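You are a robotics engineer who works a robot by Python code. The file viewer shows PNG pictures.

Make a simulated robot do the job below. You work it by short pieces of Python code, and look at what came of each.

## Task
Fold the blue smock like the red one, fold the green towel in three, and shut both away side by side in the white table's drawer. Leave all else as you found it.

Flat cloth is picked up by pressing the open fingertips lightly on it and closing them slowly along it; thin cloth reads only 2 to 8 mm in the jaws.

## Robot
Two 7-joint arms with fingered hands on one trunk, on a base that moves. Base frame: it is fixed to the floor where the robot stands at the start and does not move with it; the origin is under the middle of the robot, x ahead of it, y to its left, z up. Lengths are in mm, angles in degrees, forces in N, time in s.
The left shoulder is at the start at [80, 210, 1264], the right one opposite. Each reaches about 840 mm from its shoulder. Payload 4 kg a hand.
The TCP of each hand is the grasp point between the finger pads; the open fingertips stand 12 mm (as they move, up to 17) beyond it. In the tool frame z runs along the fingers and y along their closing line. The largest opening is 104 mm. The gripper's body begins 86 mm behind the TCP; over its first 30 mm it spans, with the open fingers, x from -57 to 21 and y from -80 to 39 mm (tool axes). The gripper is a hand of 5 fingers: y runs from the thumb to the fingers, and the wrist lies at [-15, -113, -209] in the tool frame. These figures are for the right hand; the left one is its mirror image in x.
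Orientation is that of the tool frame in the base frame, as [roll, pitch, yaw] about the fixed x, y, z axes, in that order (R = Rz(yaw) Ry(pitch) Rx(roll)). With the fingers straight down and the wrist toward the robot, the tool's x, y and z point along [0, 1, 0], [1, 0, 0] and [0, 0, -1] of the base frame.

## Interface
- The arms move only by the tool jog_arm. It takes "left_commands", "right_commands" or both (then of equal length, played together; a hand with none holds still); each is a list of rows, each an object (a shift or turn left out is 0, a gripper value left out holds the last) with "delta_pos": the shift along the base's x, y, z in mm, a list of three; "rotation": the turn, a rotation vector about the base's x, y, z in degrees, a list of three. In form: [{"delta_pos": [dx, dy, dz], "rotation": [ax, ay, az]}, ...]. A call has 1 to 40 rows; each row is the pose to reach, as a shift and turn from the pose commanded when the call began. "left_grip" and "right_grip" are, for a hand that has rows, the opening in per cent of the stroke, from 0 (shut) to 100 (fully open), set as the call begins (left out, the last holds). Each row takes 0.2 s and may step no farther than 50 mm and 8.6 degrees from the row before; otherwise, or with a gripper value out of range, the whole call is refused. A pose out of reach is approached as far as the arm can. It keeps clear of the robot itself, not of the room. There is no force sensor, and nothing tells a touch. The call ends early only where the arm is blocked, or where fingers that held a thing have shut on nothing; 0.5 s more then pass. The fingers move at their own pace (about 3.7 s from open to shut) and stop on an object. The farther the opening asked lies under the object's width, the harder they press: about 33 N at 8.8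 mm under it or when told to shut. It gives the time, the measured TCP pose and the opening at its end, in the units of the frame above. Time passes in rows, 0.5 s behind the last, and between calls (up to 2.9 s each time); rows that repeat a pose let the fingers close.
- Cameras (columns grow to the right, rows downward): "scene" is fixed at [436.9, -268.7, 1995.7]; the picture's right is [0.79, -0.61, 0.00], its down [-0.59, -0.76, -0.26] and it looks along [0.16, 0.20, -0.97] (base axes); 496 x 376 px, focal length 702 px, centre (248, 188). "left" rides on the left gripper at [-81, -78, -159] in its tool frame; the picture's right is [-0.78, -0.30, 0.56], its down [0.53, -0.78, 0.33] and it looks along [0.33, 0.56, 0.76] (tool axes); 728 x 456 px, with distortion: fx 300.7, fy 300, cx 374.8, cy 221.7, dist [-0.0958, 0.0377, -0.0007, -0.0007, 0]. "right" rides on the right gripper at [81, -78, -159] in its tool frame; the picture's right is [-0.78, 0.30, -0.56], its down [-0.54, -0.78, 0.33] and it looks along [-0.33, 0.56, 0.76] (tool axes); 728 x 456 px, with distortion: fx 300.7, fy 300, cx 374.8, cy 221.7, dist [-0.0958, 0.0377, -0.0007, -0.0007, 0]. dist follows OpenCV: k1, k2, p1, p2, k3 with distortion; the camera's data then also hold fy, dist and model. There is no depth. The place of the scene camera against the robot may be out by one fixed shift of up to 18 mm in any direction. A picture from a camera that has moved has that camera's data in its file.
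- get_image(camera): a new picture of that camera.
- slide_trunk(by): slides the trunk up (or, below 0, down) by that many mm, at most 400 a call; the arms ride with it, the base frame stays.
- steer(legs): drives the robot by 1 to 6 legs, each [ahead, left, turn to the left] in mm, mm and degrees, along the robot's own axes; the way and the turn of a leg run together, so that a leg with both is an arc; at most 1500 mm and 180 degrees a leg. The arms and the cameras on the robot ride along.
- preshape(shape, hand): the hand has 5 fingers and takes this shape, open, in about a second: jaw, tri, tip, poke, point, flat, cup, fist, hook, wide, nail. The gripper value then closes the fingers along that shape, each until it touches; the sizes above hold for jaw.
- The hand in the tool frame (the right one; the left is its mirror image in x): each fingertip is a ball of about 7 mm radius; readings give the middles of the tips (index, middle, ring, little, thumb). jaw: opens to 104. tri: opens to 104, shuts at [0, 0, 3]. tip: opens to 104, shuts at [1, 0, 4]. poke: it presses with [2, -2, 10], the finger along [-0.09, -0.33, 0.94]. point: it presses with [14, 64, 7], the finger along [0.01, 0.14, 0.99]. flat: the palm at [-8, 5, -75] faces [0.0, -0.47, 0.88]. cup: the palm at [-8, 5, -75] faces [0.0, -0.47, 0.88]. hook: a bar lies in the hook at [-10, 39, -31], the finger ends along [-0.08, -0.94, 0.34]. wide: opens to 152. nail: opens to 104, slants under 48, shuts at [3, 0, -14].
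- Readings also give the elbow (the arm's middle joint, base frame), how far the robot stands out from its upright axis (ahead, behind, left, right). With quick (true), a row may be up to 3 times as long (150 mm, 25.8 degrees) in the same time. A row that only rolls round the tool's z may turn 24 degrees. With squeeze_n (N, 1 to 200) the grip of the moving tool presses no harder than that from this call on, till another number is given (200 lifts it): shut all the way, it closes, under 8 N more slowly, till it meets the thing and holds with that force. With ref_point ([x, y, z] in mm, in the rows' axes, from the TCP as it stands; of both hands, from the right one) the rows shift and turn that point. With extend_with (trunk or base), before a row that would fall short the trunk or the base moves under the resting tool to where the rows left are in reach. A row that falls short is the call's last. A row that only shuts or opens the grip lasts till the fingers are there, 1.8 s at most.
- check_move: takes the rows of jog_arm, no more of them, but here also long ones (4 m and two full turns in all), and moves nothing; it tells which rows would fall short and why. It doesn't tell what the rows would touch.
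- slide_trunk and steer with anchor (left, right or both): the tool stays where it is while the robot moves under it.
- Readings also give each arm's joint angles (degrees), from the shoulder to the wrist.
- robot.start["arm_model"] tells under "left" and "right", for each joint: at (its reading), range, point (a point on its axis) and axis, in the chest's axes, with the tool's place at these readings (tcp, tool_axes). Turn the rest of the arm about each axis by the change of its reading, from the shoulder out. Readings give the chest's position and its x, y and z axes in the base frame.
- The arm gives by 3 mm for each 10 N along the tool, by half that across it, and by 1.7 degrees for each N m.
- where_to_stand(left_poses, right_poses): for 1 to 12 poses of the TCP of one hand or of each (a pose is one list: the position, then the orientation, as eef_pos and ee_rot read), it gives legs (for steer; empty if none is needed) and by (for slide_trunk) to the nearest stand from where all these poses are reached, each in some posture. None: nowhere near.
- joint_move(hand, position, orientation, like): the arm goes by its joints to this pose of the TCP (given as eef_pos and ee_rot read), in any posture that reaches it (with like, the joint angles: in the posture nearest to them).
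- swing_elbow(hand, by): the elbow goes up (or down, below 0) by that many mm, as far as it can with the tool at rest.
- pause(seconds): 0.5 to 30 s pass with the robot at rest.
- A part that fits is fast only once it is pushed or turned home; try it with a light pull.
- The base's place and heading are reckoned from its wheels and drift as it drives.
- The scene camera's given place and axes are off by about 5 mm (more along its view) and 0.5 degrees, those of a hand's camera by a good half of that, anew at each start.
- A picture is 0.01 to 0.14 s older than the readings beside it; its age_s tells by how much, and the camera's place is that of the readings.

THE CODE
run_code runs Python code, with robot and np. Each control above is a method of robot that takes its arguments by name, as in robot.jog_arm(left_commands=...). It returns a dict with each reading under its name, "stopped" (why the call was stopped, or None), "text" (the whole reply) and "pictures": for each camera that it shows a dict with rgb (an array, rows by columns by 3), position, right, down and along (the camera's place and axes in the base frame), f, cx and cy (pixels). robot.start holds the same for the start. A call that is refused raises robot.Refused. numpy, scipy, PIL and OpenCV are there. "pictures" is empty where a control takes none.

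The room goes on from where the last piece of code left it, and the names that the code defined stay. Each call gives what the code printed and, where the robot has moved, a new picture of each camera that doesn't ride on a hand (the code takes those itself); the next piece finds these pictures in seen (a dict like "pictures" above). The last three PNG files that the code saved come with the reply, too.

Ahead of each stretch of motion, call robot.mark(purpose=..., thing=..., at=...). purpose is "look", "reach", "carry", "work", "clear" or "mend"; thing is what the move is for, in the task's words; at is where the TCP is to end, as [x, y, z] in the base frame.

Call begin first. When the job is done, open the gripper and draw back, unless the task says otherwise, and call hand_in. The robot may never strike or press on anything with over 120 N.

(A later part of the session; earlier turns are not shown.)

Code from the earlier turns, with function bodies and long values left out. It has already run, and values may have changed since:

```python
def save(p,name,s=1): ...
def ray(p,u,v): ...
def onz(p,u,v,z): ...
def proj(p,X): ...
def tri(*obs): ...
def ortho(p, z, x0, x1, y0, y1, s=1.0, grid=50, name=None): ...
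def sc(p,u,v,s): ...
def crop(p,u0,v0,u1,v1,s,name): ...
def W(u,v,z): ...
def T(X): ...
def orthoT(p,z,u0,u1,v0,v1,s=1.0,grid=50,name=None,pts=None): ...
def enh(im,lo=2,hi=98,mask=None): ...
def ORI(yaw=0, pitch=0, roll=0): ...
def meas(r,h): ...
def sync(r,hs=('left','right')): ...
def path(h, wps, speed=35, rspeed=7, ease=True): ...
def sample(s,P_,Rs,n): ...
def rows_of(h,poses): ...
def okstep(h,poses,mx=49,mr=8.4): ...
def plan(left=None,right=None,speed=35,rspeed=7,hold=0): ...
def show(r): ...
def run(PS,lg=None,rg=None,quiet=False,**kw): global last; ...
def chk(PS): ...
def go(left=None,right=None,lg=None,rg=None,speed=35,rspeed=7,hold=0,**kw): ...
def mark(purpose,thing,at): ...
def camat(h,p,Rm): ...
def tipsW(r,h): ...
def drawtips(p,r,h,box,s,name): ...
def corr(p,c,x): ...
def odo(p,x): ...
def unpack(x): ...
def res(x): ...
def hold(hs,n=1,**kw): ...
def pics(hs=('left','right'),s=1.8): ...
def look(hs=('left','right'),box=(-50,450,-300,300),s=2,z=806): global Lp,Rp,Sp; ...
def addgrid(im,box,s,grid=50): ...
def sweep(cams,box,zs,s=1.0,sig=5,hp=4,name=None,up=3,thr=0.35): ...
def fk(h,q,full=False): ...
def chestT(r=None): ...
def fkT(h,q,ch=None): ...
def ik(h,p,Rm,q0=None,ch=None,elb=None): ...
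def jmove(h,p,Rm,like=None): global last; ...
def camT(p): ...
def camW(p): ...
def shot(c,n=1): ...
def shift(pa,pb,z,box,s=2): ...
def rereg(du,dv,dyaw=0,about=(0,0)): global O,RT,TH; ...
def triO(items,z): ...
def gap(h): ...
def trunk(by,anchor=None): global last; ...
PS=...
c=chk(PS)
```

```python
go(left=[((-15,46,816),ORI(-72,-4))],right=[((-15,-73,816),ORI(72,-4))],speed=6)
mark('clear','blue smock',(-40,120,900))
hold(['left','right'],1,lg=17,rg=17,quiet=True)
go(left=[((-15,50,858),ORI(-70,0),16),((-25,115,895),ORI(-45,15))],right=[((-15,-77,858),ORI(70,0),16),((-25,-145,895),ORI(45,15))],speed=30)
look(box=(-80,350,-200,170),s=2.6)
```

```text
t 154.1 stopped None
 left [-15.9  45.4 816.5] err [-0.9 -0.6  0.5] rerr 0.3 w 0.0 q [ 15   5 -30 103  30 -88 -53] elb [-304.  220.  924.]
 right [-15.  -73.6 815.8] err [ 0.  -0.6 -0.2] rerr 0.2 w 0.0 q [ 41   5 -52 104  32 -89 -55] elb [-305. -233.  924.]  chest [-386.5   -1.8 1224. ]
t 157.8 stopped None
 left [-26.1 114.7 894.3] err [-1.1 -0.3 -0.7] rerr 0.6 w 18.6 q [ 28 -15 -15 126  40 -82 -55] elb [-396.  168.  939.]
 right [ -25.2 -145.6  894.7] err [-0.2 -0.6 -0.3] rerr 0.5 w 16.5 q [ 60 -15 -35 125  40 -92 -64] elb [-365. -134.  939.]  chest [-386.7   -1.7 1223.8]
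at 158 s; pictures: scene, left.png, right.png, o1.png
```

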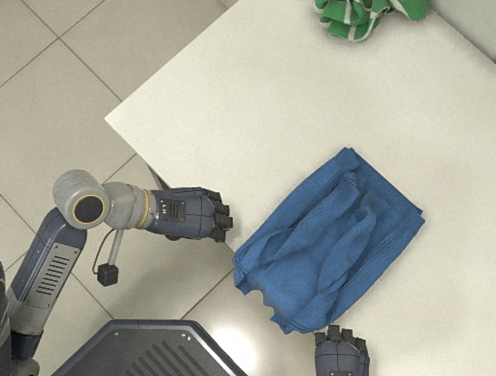

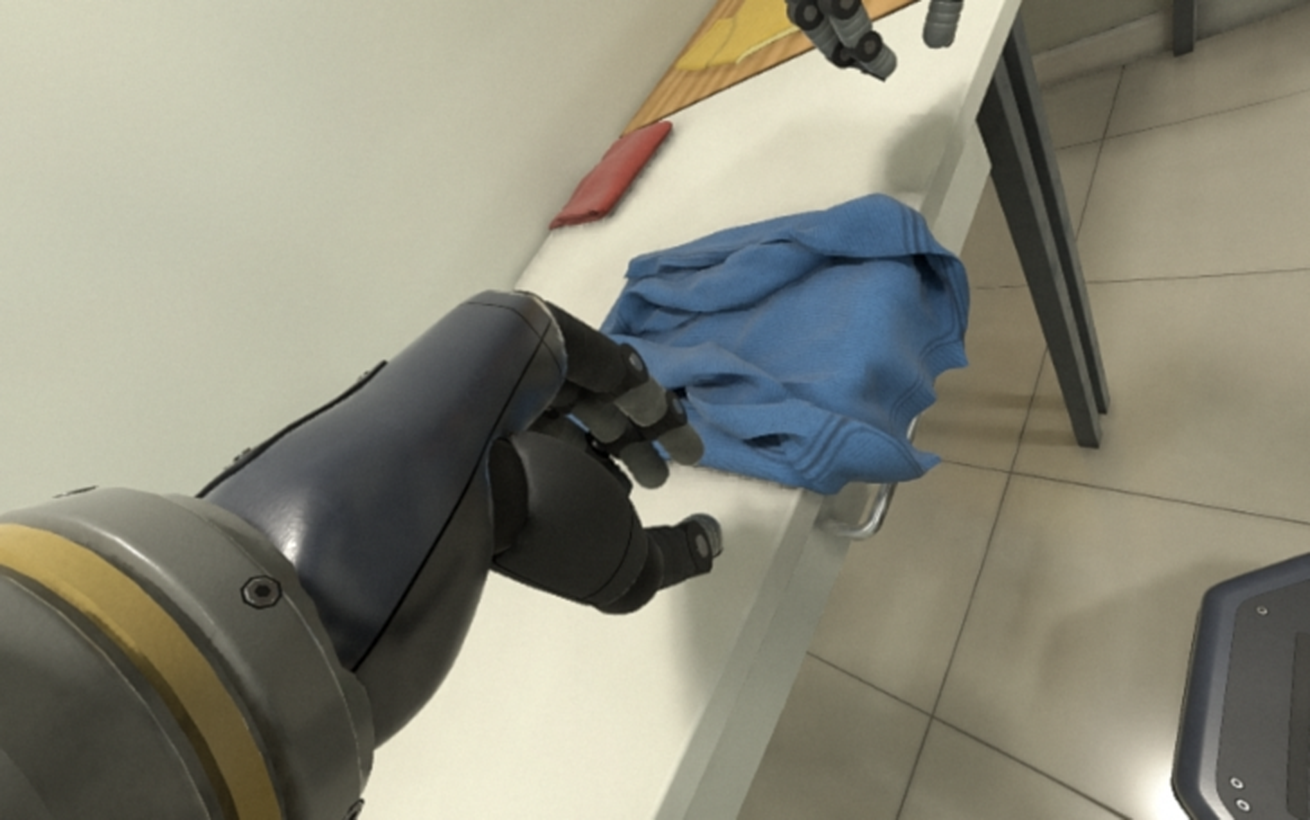

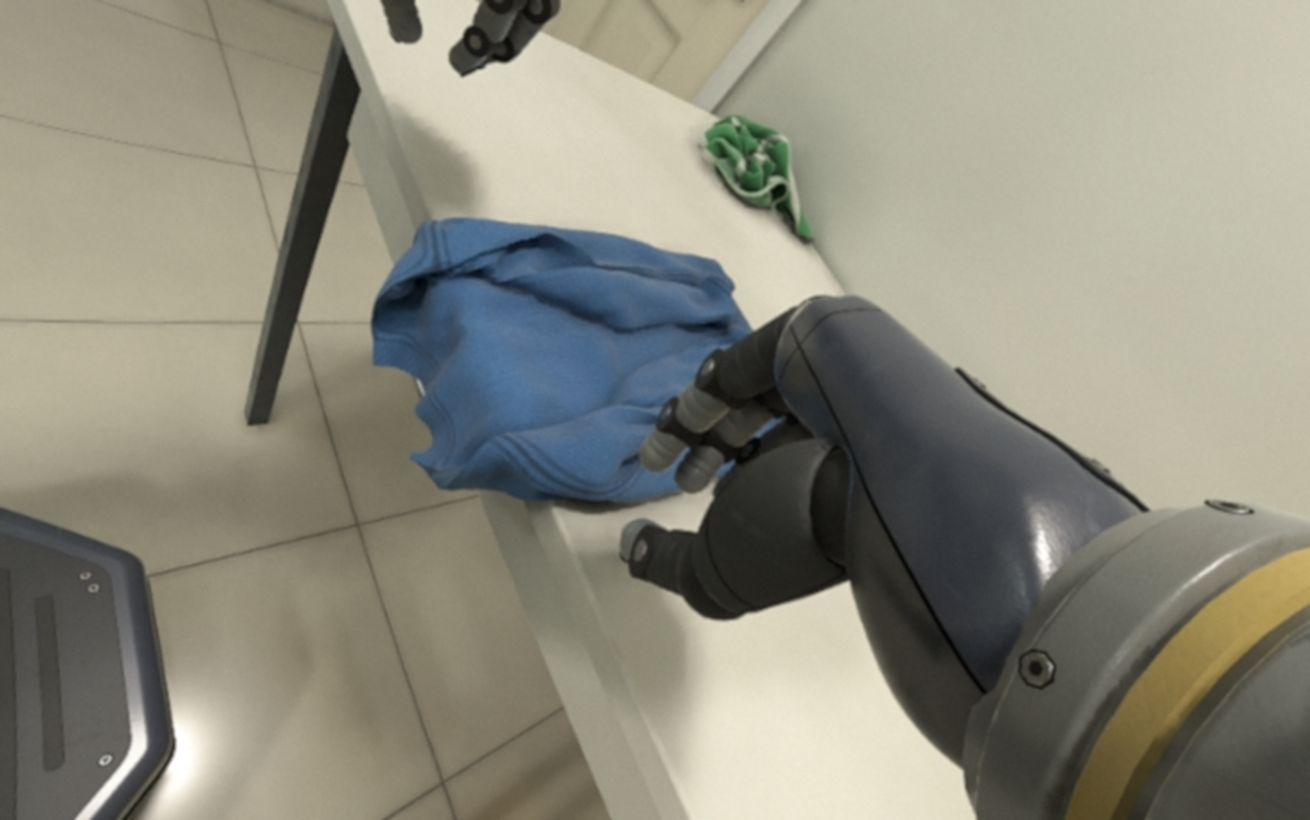

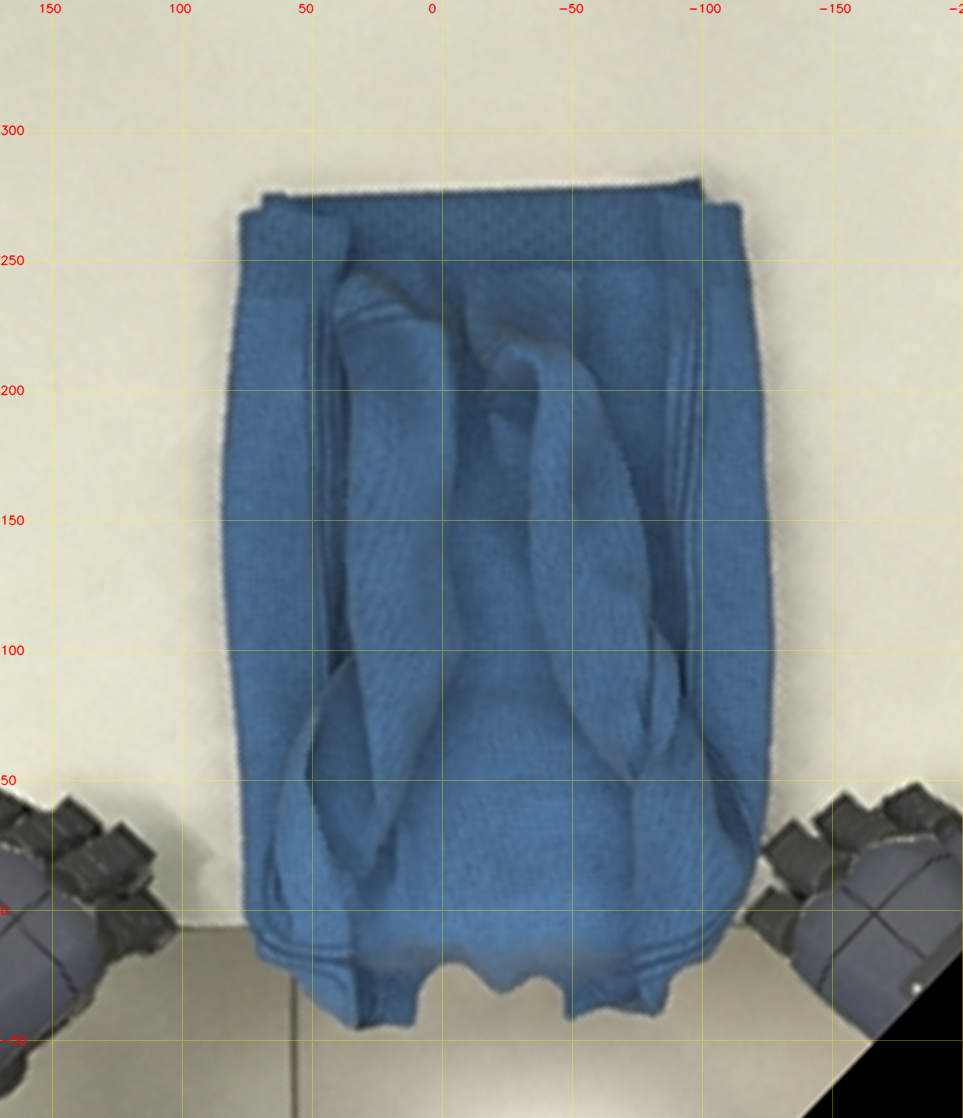

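```python
Lp=shot('left',8);Rp=shot('right',8);Sp=shot('scene',12)
Z,C=sweep([Lp,Sp],(-70,200,-140,100),np.arange(770,850,1.),name='h.png',up=4,sig=4)
Z,C=sweep([Rp,Sp],(-70,200,-140,100),np.arange(770,850,1.),name='h2.png',up=4,sig=4)
Z,C=sweep([Rp,Lp],(-70,200,-140,100),np.arange(770,850,1.),name='h3.png',up=4,sig=4)
```

```text
at 158 s; pictures: h.png, h2.png, h3.png
```

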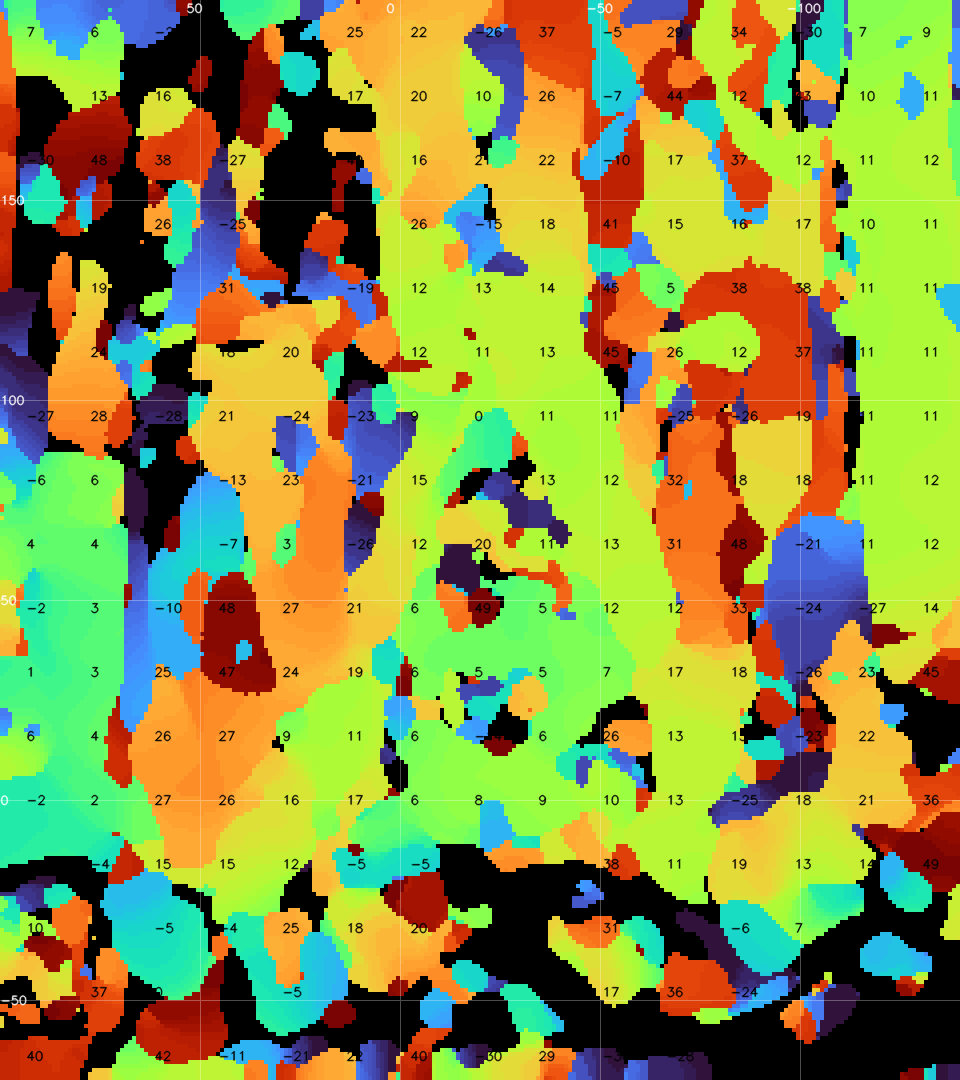

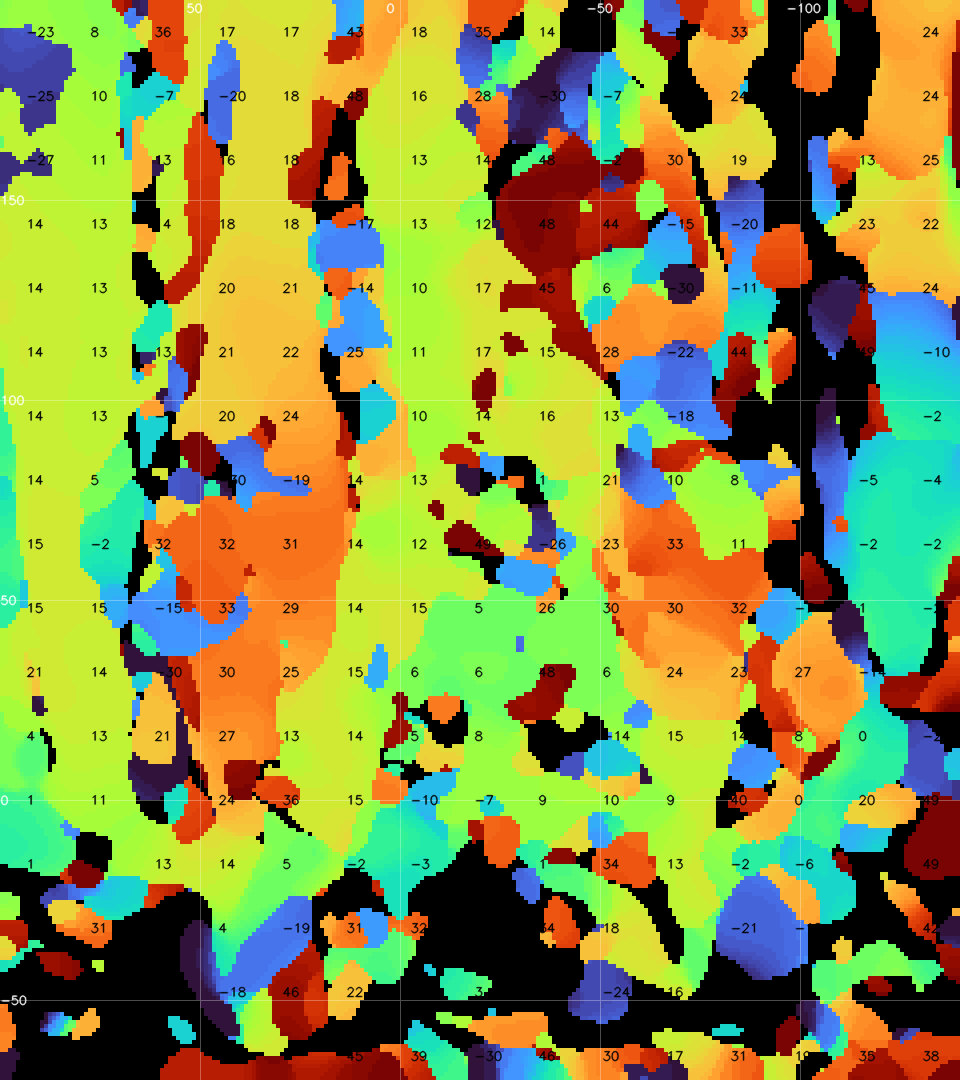

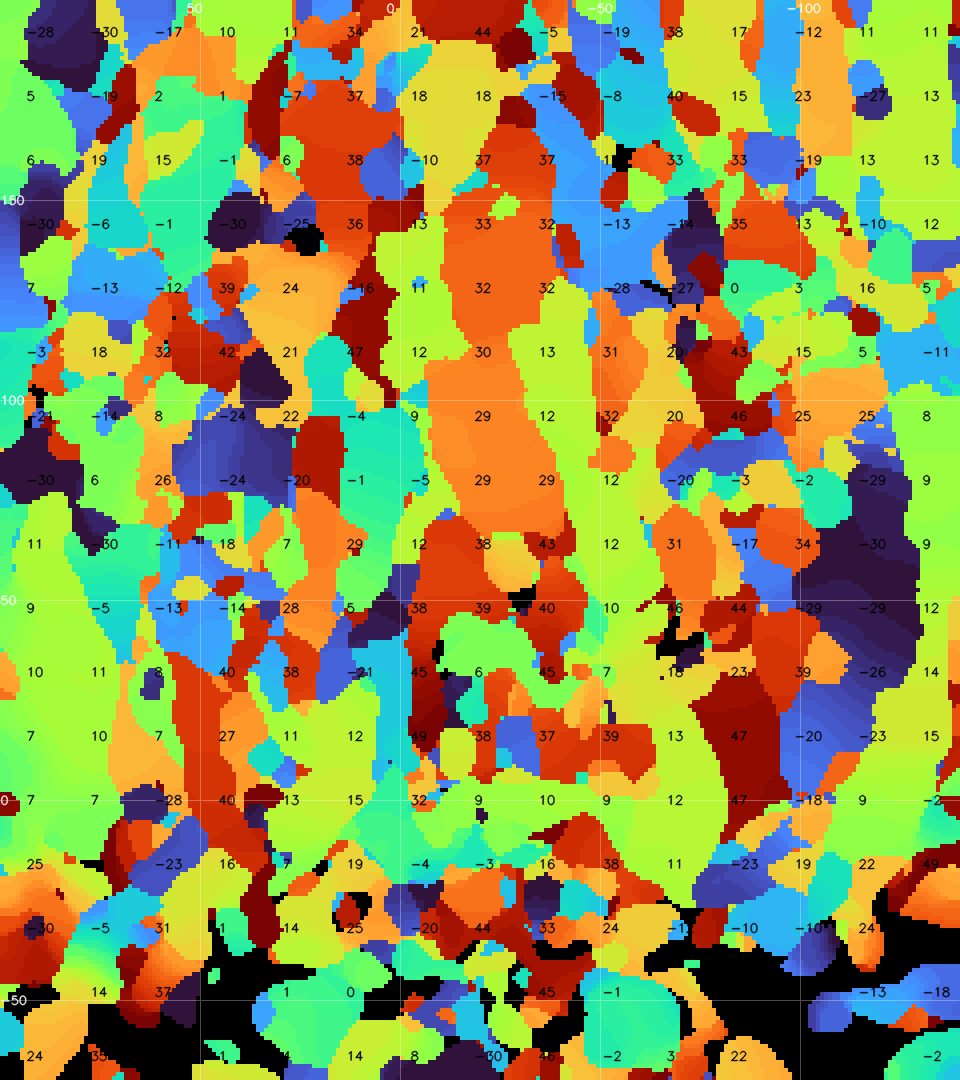

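```python
mark('work','blue smock',(130,40,819))
PS=plan(left=[((80,85,885),ORI(-38,5)),((130,69,850),ORI(-35,1)),((130,68,819),None,9),((130,41,819),None,7),((126,42,862),None,14),((30,100,885),ORI(-35,15))],
        right=[((80,-125,885),ORI(38,5)),((130,-116,850),ORI(35,1)),((130,-115,819),None,9),((130,-83,819),None,7),((126,-84,862),None,14),((30,-135,885),ORI(35,15))],speed=32)
c=chk(PS)
if 'every row is in reach' in c['text']:
    run(PS);look(hs=(),box=(-80,350,-200,170),s=2.6)
```

```text
21 rows: every row is in reach
left fingertips at the last pose, as now bent (base frame): [[576.0, -86.0, 886.0], [584.0, -71.0, 886.0], [591.0, -56.0, 889.0], [598.0, -43.0, 902.0], [551.0, -65.0, 878.0]]
right fingertips at the last pose, as now bent (base frame): [[598.0, -290.0, 885.0], [610.0, -303.0, 884.0], [619.0, -316.0, 888.0], [630.0, -328.0, 901.0], [578.0, -316.0, 877.0]]
t 163.4 stopped None
 left [ 28.1  99.2 885. ] err [-1.9 -0.8  0. ] rerr 0.2 w 18.6 q [ 24  -9 -23 120  27 -69 -38] elb [-371.  189.  930.]
 right [  29.6 -135.2  884.4] err [-0.4 -0.2 -0.6] rerr 0.6 w 16.5 q [ 55 -10 -42 119  31 -77 -48] elb [-356. -164.  931.]  chest [-386.6   -1.8 1223.7]
at 163 s; pictures: scene, o1.png
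```

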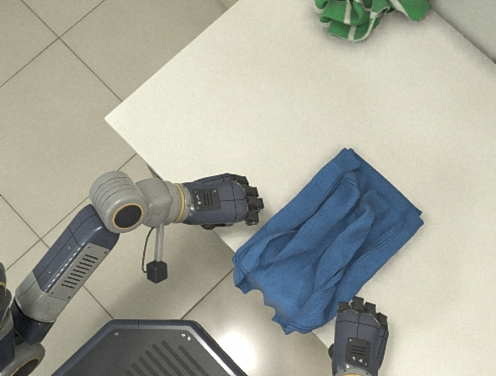

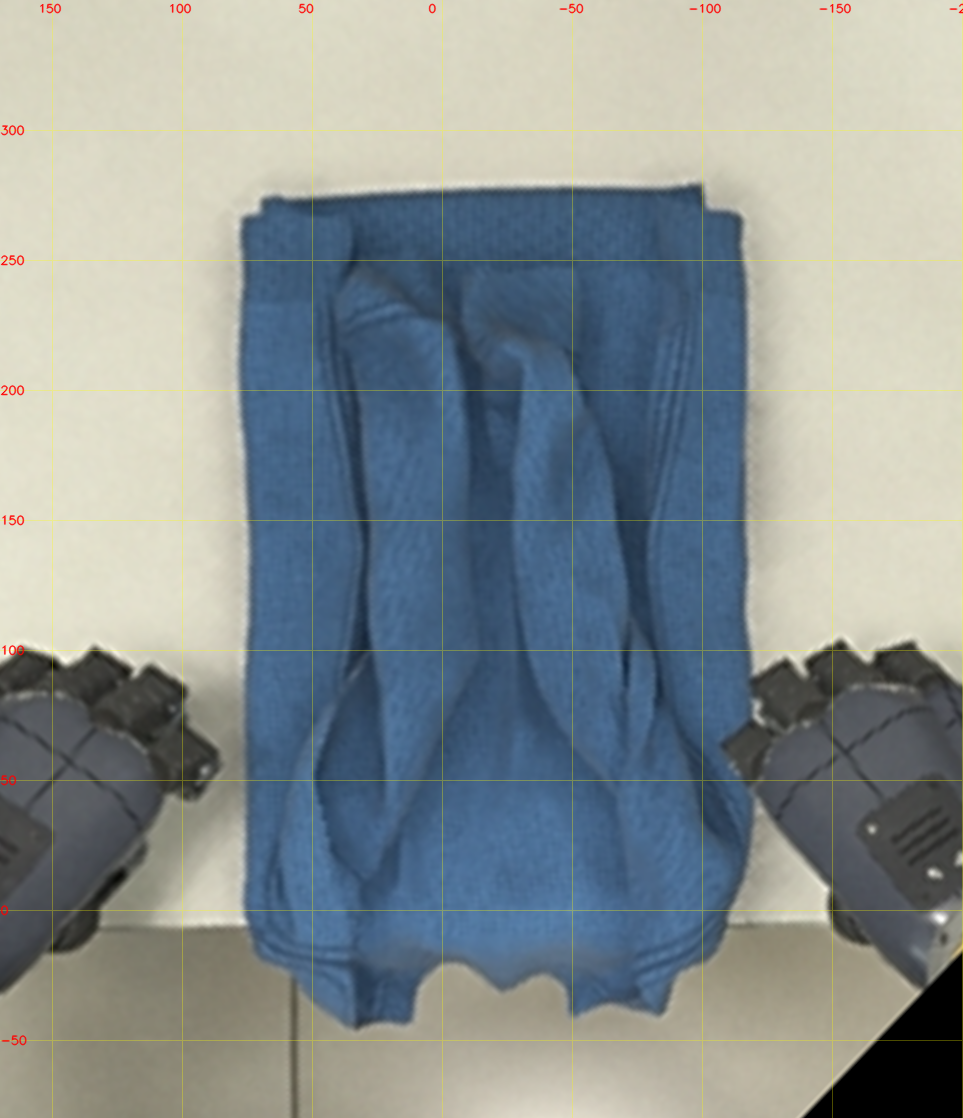

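```python
Lp=shot('left',4);Rp=shot('right',4)
crop(Lp,370,120,600,370,4.5,'c1.png');crop(Rp,130,130,360,380,4.5,'c2.png')
```

```text
at 163 s; pictures: c1.png, c2.png
```

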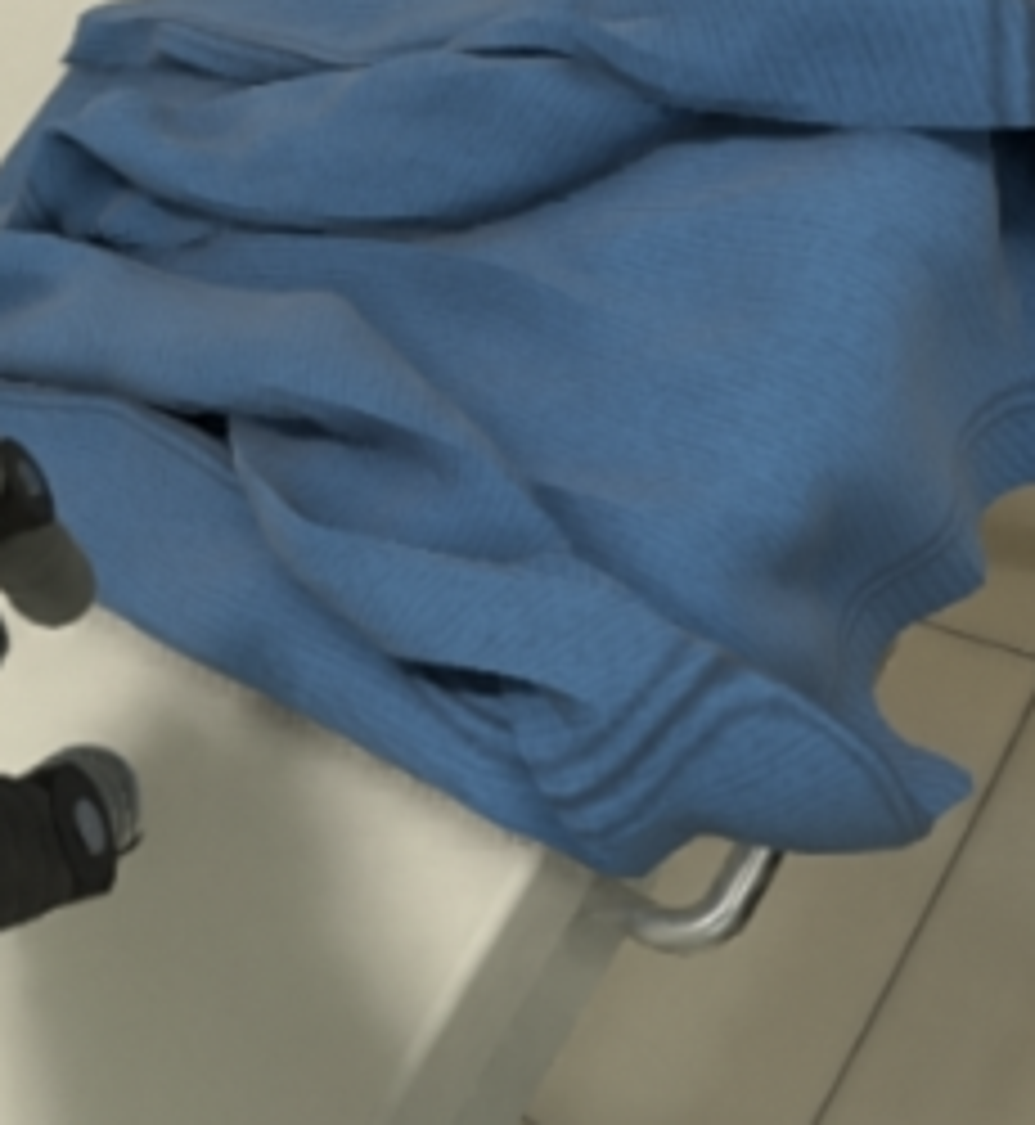

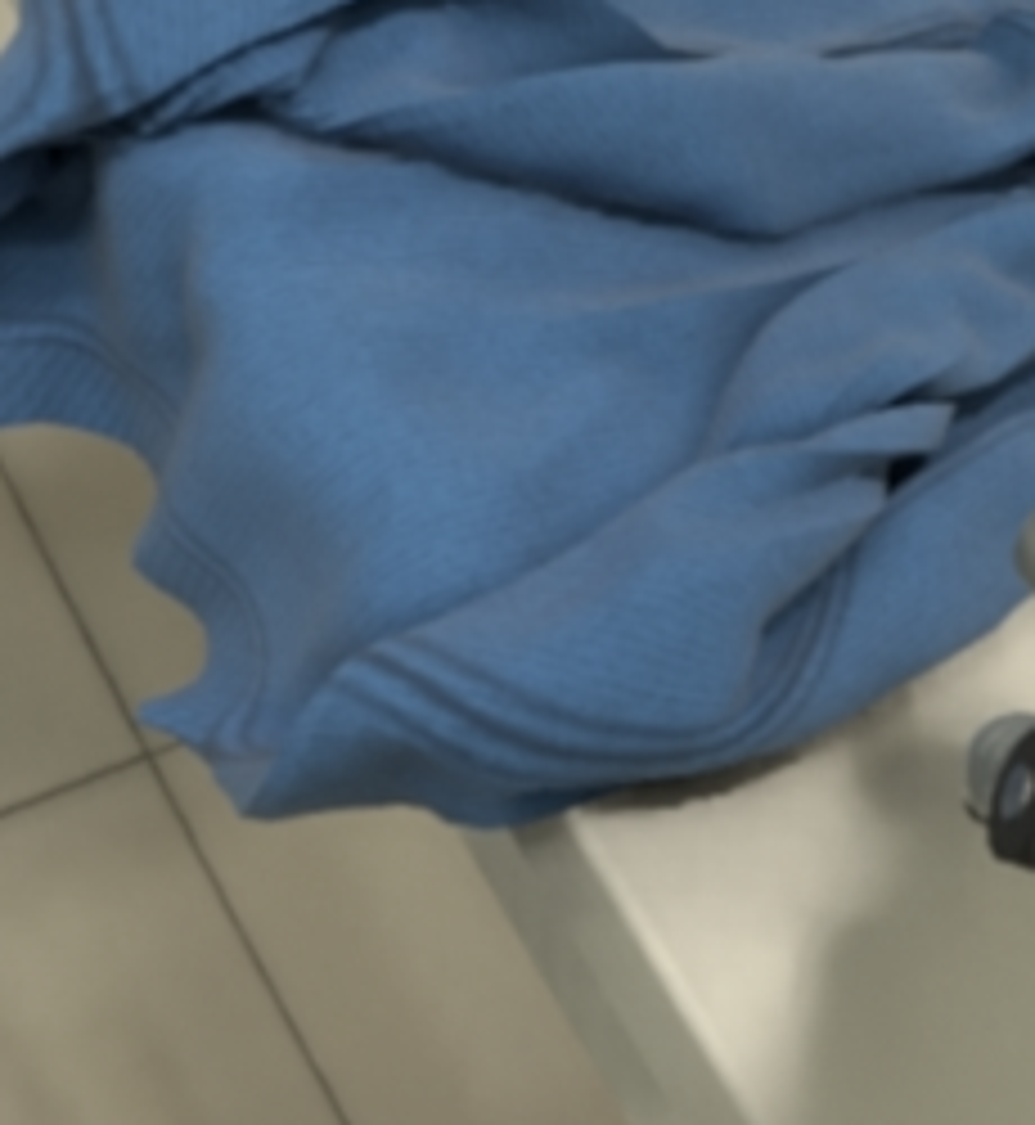

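```python
def cp(p,u0,v0,s,u,v): return (p,u0+(u+.5)/s-.5,v0+(v+.5)/s-.5)
def so(u,v,z=806): return (Sp,*proj(Sp,W(u,v,z))[0])
def pt(*o):
    X,e=tri(*o);print(T(X),e);return T(X)
pt(cp(Lp,370,120,4.5,725,655),so(-18,33));pt(cp(Lp,370,120,4.5,930,830),so(-45,32));pt(cp(Lp,370,120,4.5,972,785),so(-44,11));pt(cp(Lp,370,120,4.5,635,875),so(-19,69));pt(cp(Lp,370,120,4.5,985,575),so(-31,-23))
pt(cp(Rp,130,130,4.5,370,650),so(-21,-73));pt(cp(Rp,130,130,4.5,245,815),so(-40,-84));pt(cp(Rp,130,130,4.5,140,712),so(-41,-49));pt(cp(Rp,130,130,4.5,495,826),so(-19,-102));pt(cp(Rp,130,130,4.5,135,560),so(-31,-23))
```

```text
[-17.7  33.3 804.5] [0.3, 0.3]
[-42.4  36.1 760.1] [0.6, 0.6]
[-38.4  17.1 732.3] [0.5, 0.5]
[-17.8  70.7 793.9] [0.2, 0.2]
[-26.3 -20.  743.1] [0.4, 0.4]
[-21.1 -72.9 805.2] [0.2, 0.2]
[-38.7 -83.3 776.5] [1.1, 1.1]
[-35.8 -47.2 736.9] [0.3, 0.3]
[ -17.7 -104.3  802.8] [2.5, 2.5]
[-25.9 -19.7 741.9] [0.1, 0.1]
at 163 s; pictures: none, as the robot has not moved
```

```python
mark('work','blue smock',(277,60,813))
PS=plan(left=[((160,72,885),ORI(-28,5)),((240,61,848),ORI(-25,1)),((241,60,812.5),None,9),((276,60,812.5),None,8),((272,61,858),None,14),((90,95,900),ORI(-35,20))],
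        right=[((160,-112,885),ORI(28,5)),((240,-101,848),ORI(25,1)),((241,-100,812.5),None,9),((276,-100,812.5),None,8),((272,-101,858),None,14),((90,-135,900),ORI(35,20))],speed=36)
c=chk(PS)
if 'every row is in reach' in c['text']:
    run(PS);look(box=(-80,350,-200,170),s=2.6)
```

```text
26 rows: every row is in reach
left fingertips at the last pose, as now bent (base frame): [[636.0, -84.0, 902.0], [644.0, -69.0, 902.0], [651.0, -55.0, 906.0], [657.0, -41.0, 918.0], [612.0, -64.0, 892.0]]
right fingertips at the last pose, as now bent (base frame): [[658.0, -284.0, 901.0], [669.0, -297.0, 901.0], [679.0, -310.0, 905.0], [688.0, -323.0, 917.0], [638.0, -309.0, 891.0]]
t 169.2 stopped None
 left [ 89.6  94.2 900.5] err [-0.4 -0.8  0.5] rerr 0.4 w 19.2 q [ 25   2 -25 111  32 -64 -35] elb [-320.  213.  923.]
 right [  90.8 -135.1  899.6] err [ 0.8 -0.1 -0.4] rerr 0.4 w 16.9 q [ 56   4 -50 111  39 -68 -40] elb [-316. -226.  923.]  chest [-385.1   -2.2 1223.5]
at 169 s; pictures: scene, left.png, right.png, o1.png
```

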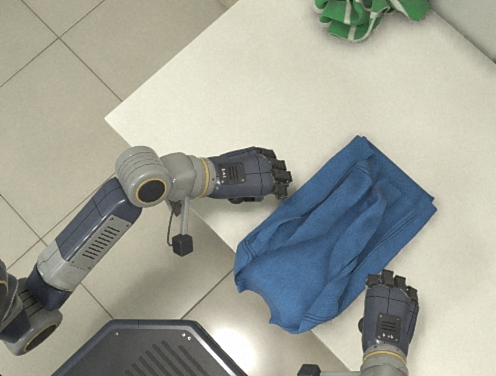

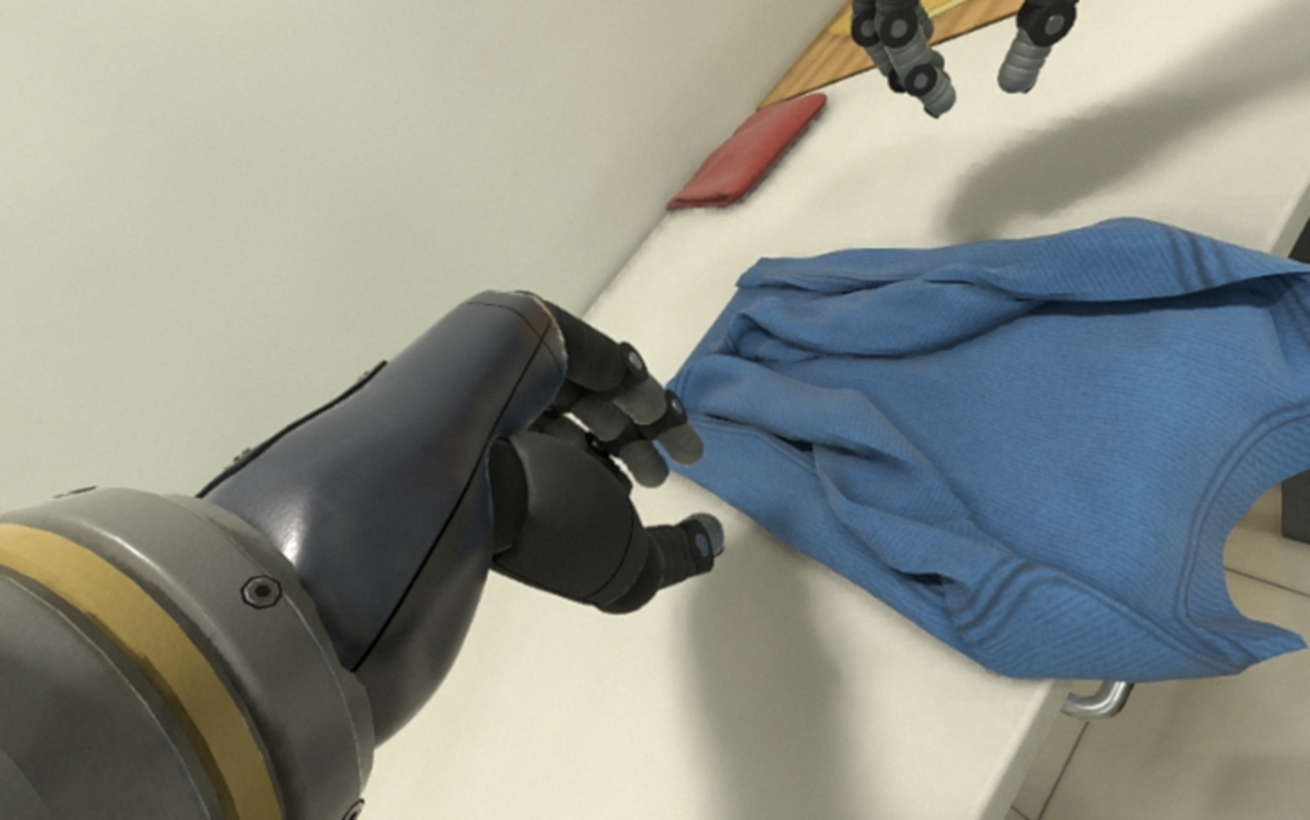

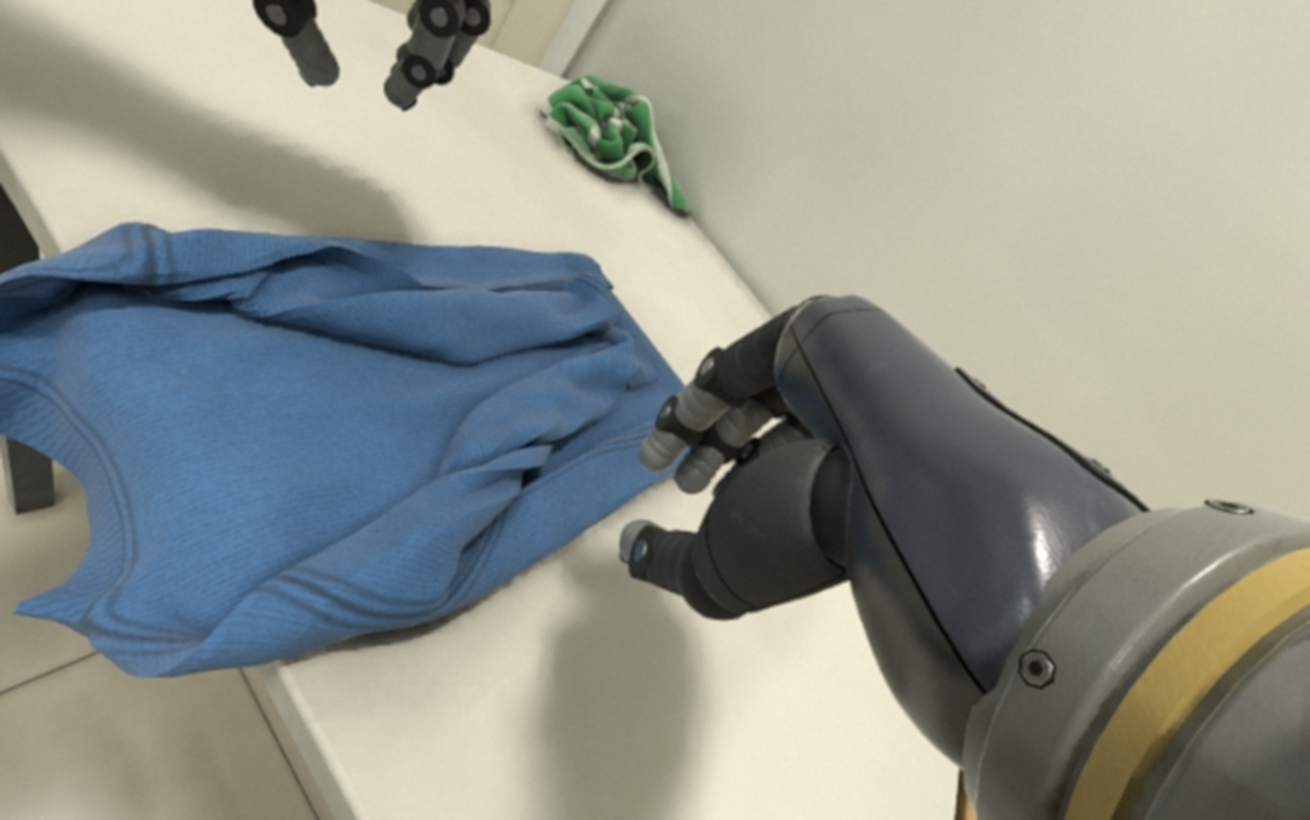

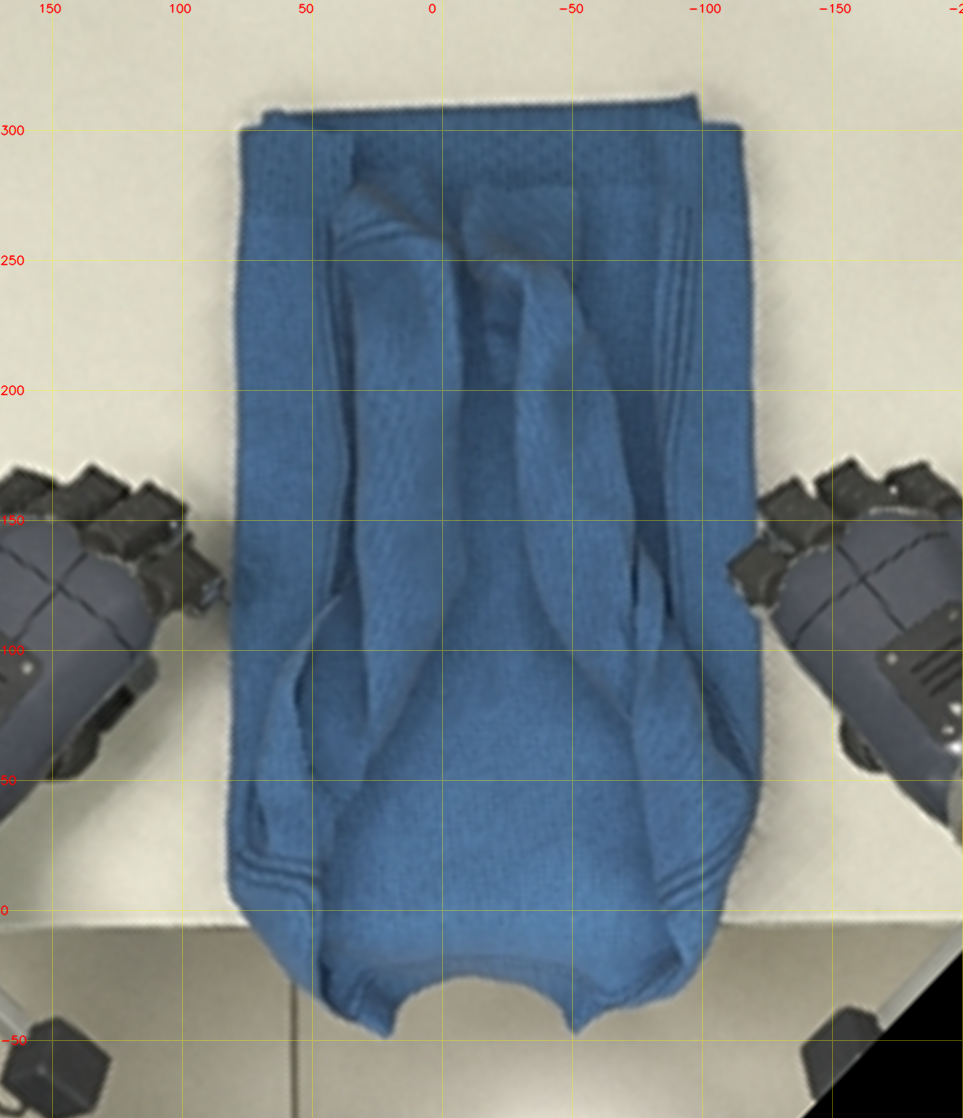

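```python
def f18(p,u,v): return sc(p,u,v,1.8)
pt(f18(Lp,1245,668),so(-35,45));pt(f18(Lp,1305,648),so(-49,21));pt(f18(Lp,1030,562),so(12,47));pt(f18(Lp,1120,680),so(-20,60))
pt(f18(Rp,150,675),so(-32,-90));pt(f18(Rp,18,610),so(-47,-51));pt(f18(Rp,205,640),so(-20,-93));pt(f18(Rp,285,575),so(5,-83))
for pit in [60,70]:
    PS=plan(left=[((-20,80,900),ORI(-35,35)),((-62,80,835),ORI(-35,pit)),((-22,50,800),ORI(-35,pit),12)],right=[((-20,-120,900),ORI(35,35)),((-62,-115,835),ORI(35,pit)),((-22,-86,800),ORI(35,pit),12)],speed=32)
    chk(PS)
```

```text
[-38.5  44.7 806. ] [3.5, 3.5]
[-47.3  23.4 778. ] [0.1, 0.1]
[ 10.2  45.2 822.4] [0.1, 0.1]
[-18.7  61.6 793.1] [0.2, 0.2]
[-30.9 -90.2 796.8] [0.4, 0.4]
[-45.5 -50.3 780. ] [0.2, 0.2]
[-21.1 -93.  819.3] [0.1, 0.1]
[  4.1 -83.3 817.5] [0.5, 0.5]
13 rows: every row is in reach
left fingertips at the last pose, as now bent (base frame): [[525.0, -138.0, 812.0], [533.0, -124.0, 812.0], [538.0, -108.0, 814.0], [537.0, -90.0, 823.0], [513.0, -125.0, 784.0]]
right fingertips at the last pose, as now bent (base frame): [[538.0, -250.0, 811.0], [549.0, -263.0, 811.0], [557.0, -278.0, 813.0], [561.0, -295.0, 822.0], [529.0, -267.0, 783.0]]
14 rows: every row is in reach
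left fingertips at the last pose, as now bent (base frame): [[523.0, -137.0, 814.0], [531.0, -123.0, 814.0], [536.0, -107.0, 815.0], [534.0, -89.0, 822.0], [515.0, -126.0, 783.0]]
right fingertips at the last pose, as now bent (base frame): [[536.0, -252.0, 813.0], [547.0, -265.0, 813.0], [555.0, -279.0, 814.0], [558.0, -298.0, 821.0], [531.0, -265.0, 782.0]]
at 169 s; pictures: scene
```

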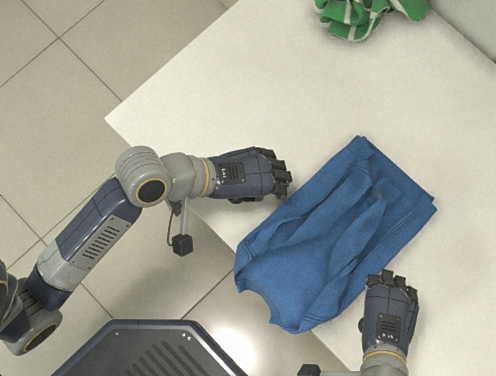

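```python
mark('reach','blue smock',(-21,53,807))
PS=plan(left=[((-15,92,895),ORI(-35,38)),((-62,84,840),ORI(-35,60)),((-54,76,809),ORI(-35,65),16),((-21,53,807),None,12)],right=[((-15,-130,895),ORI(35,38)),((-62,-122,840),ORI(35,60)),((-55,-114,810),ORI(35,65),16),((-22,-91,808),None,12)],speed=32)
c=chk(PS)
if 'every row is in reach' in c['text']:
    run(PS,lg=48,rg=48)
    Lp=shot('left',1);Rp=shot('right',1);crop(Lp,280,130,560,370,4,'c1.png');crop(Rp,180,130,460,370,4,'c2.png')
```

```text
12 rows: every row is in reach
left fingertips at the last pose, as now bent (base frame): [[525.0, -135.0, 820.0], [533.0, -120.0, 820.0], [538.0, -104.0, 822.0], [536.0, -86.0, 829.0], [515.0, -123.0, 791.0]]
right fingertips at the last pose, as now bent (base frame): [[538.0, -256.0, 820.0], [549.0, -269.0, 820.0], [557.0, -283.0, 822.0], [560.0, -302.0, 830.0], [530.0, -271.0, 791.0]]
t 173.0 stopped None
 left [-22.8  52.5 807.5] err [-1.8 -0.5  0.5] rerr 0.5 w 49.0 q [  25  -27  -10   78  123  -67 -142] elb [-450.  146.  966.]
 right [-22.7 -91.1 807.2] err [-0.7 -0.1 -0.8] rerr 0.5 w 49.4 q [  70  -29  -17   78   93  -92 -130] elb [-370.  -60.  972.]  chest [-387.4   -1.6 1224.2]
at 173 s; pictures: scene, c1.png, c2.png
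```

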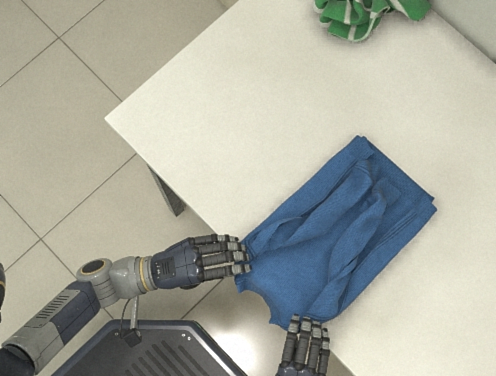

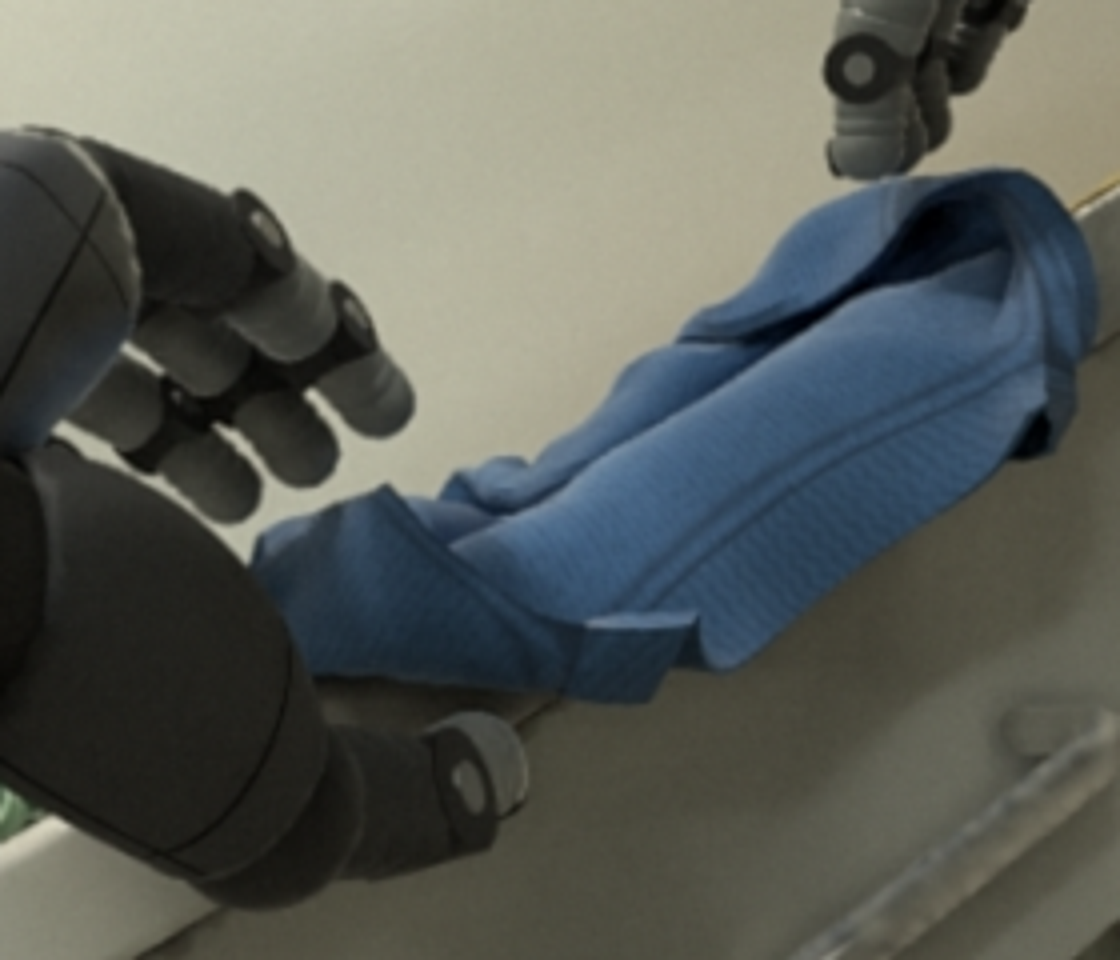

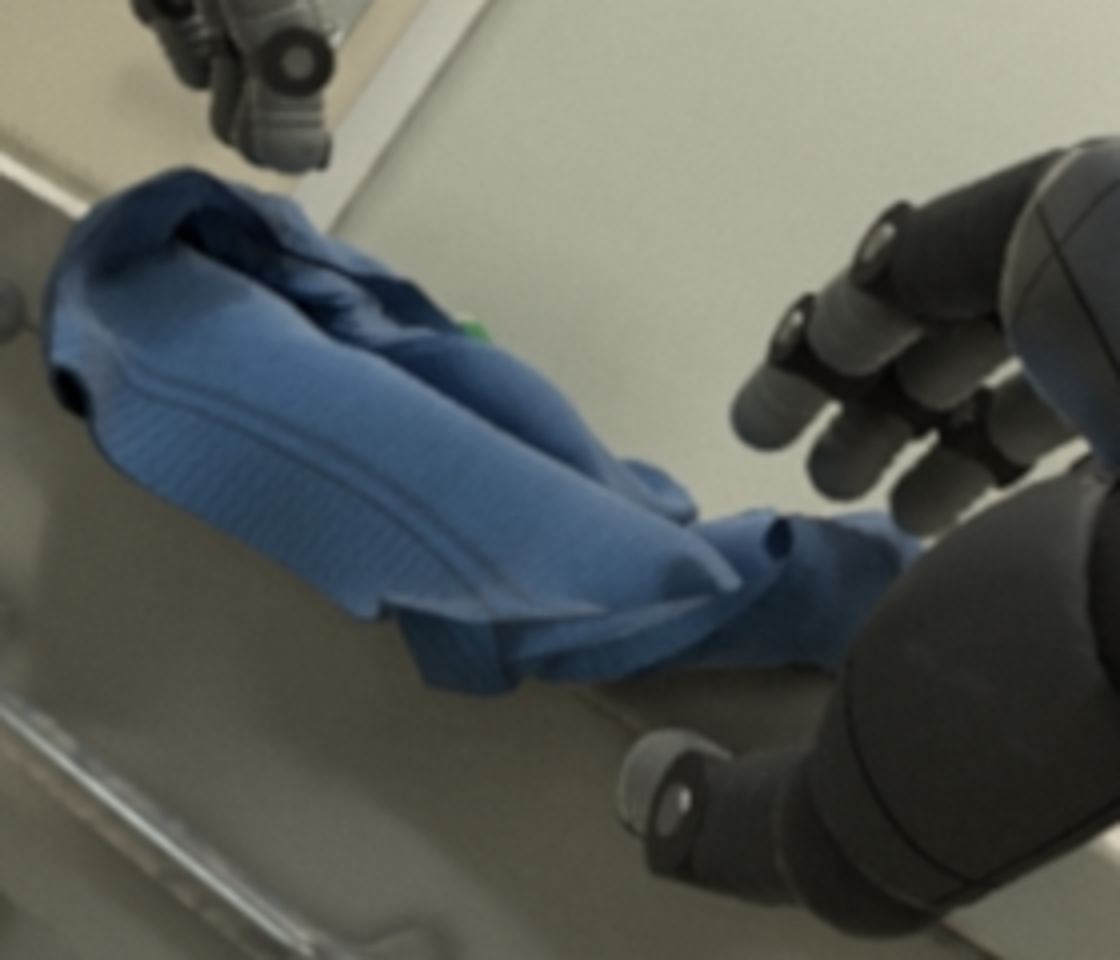

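```python
go(left=[((-19,51,806),None)],right=[((-21,-90,806),None)],speed=8,quiet=True)
hold(['left','right'],1,lg=0,rg=0,squeeze_n=7,quiet=True);print(gap('left'),gap('right'))
mark('work','blue smock',(140,57,958))
def sym(ws,c=-19): return dict(left=[((u,c+d,z),ORI(-y,p))+tuple(r) for u,d,z,y,p,*r in ws],right=[((u,c-d,z),ORI(y,p))+tuple(r) for u,d,z,y,p,*r in ws])
PS=plan(**sym([(-2,73,870,35,52,18),(58,76,935,35,32),(135,77,958,35,15)]),speed=24)
c=chk(PS)
if 'every row is in reach' in c['text']:
    run(PS);print(gap('left'),gap('right'));look(box=(-80,350,-200,170),s=2)
```

```text
16.6 12.8
11 rows: every row is in reach
left fingertips at the last pose, as now bent (base frame): [[675.0, -111.0, 955.0], [687.0, -98.0, 956.0], [689.0, -80.0, 958.0], [693.0, -65.0, 970.0], [666.0, -99.0, 951.0]]
right fingertips at the last pose, as now bent (base frame): [[690.0, -248.0, 953.0], [703.0, -260.0, 954.0], [710.0, -276.0, 957.0], [717.0, -288.0, 969.0], [686.0, -261.0, 951.0]]
t 180.8 stopped None
 left [135.4  57.9 956.6] err [ 0.4 -0.1 -1.4] rerr 0.5 w 0.0 q [  7  22 -18 105  25 -75 -17] elb [-218.  227.  938.]
 right [135.5 -96.3 957. ] err [ 0.5 -0.3 -1. ] rerr 0.1 w 0.0 q [ 46  35 -63 106  39 -67  -4] elb [-206. -341.  972.]  chest [-385.7   -2.1 1223.8]
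12.8 11.3
at 181 s; pictures: scene, left.png, right.png, o1.png
```

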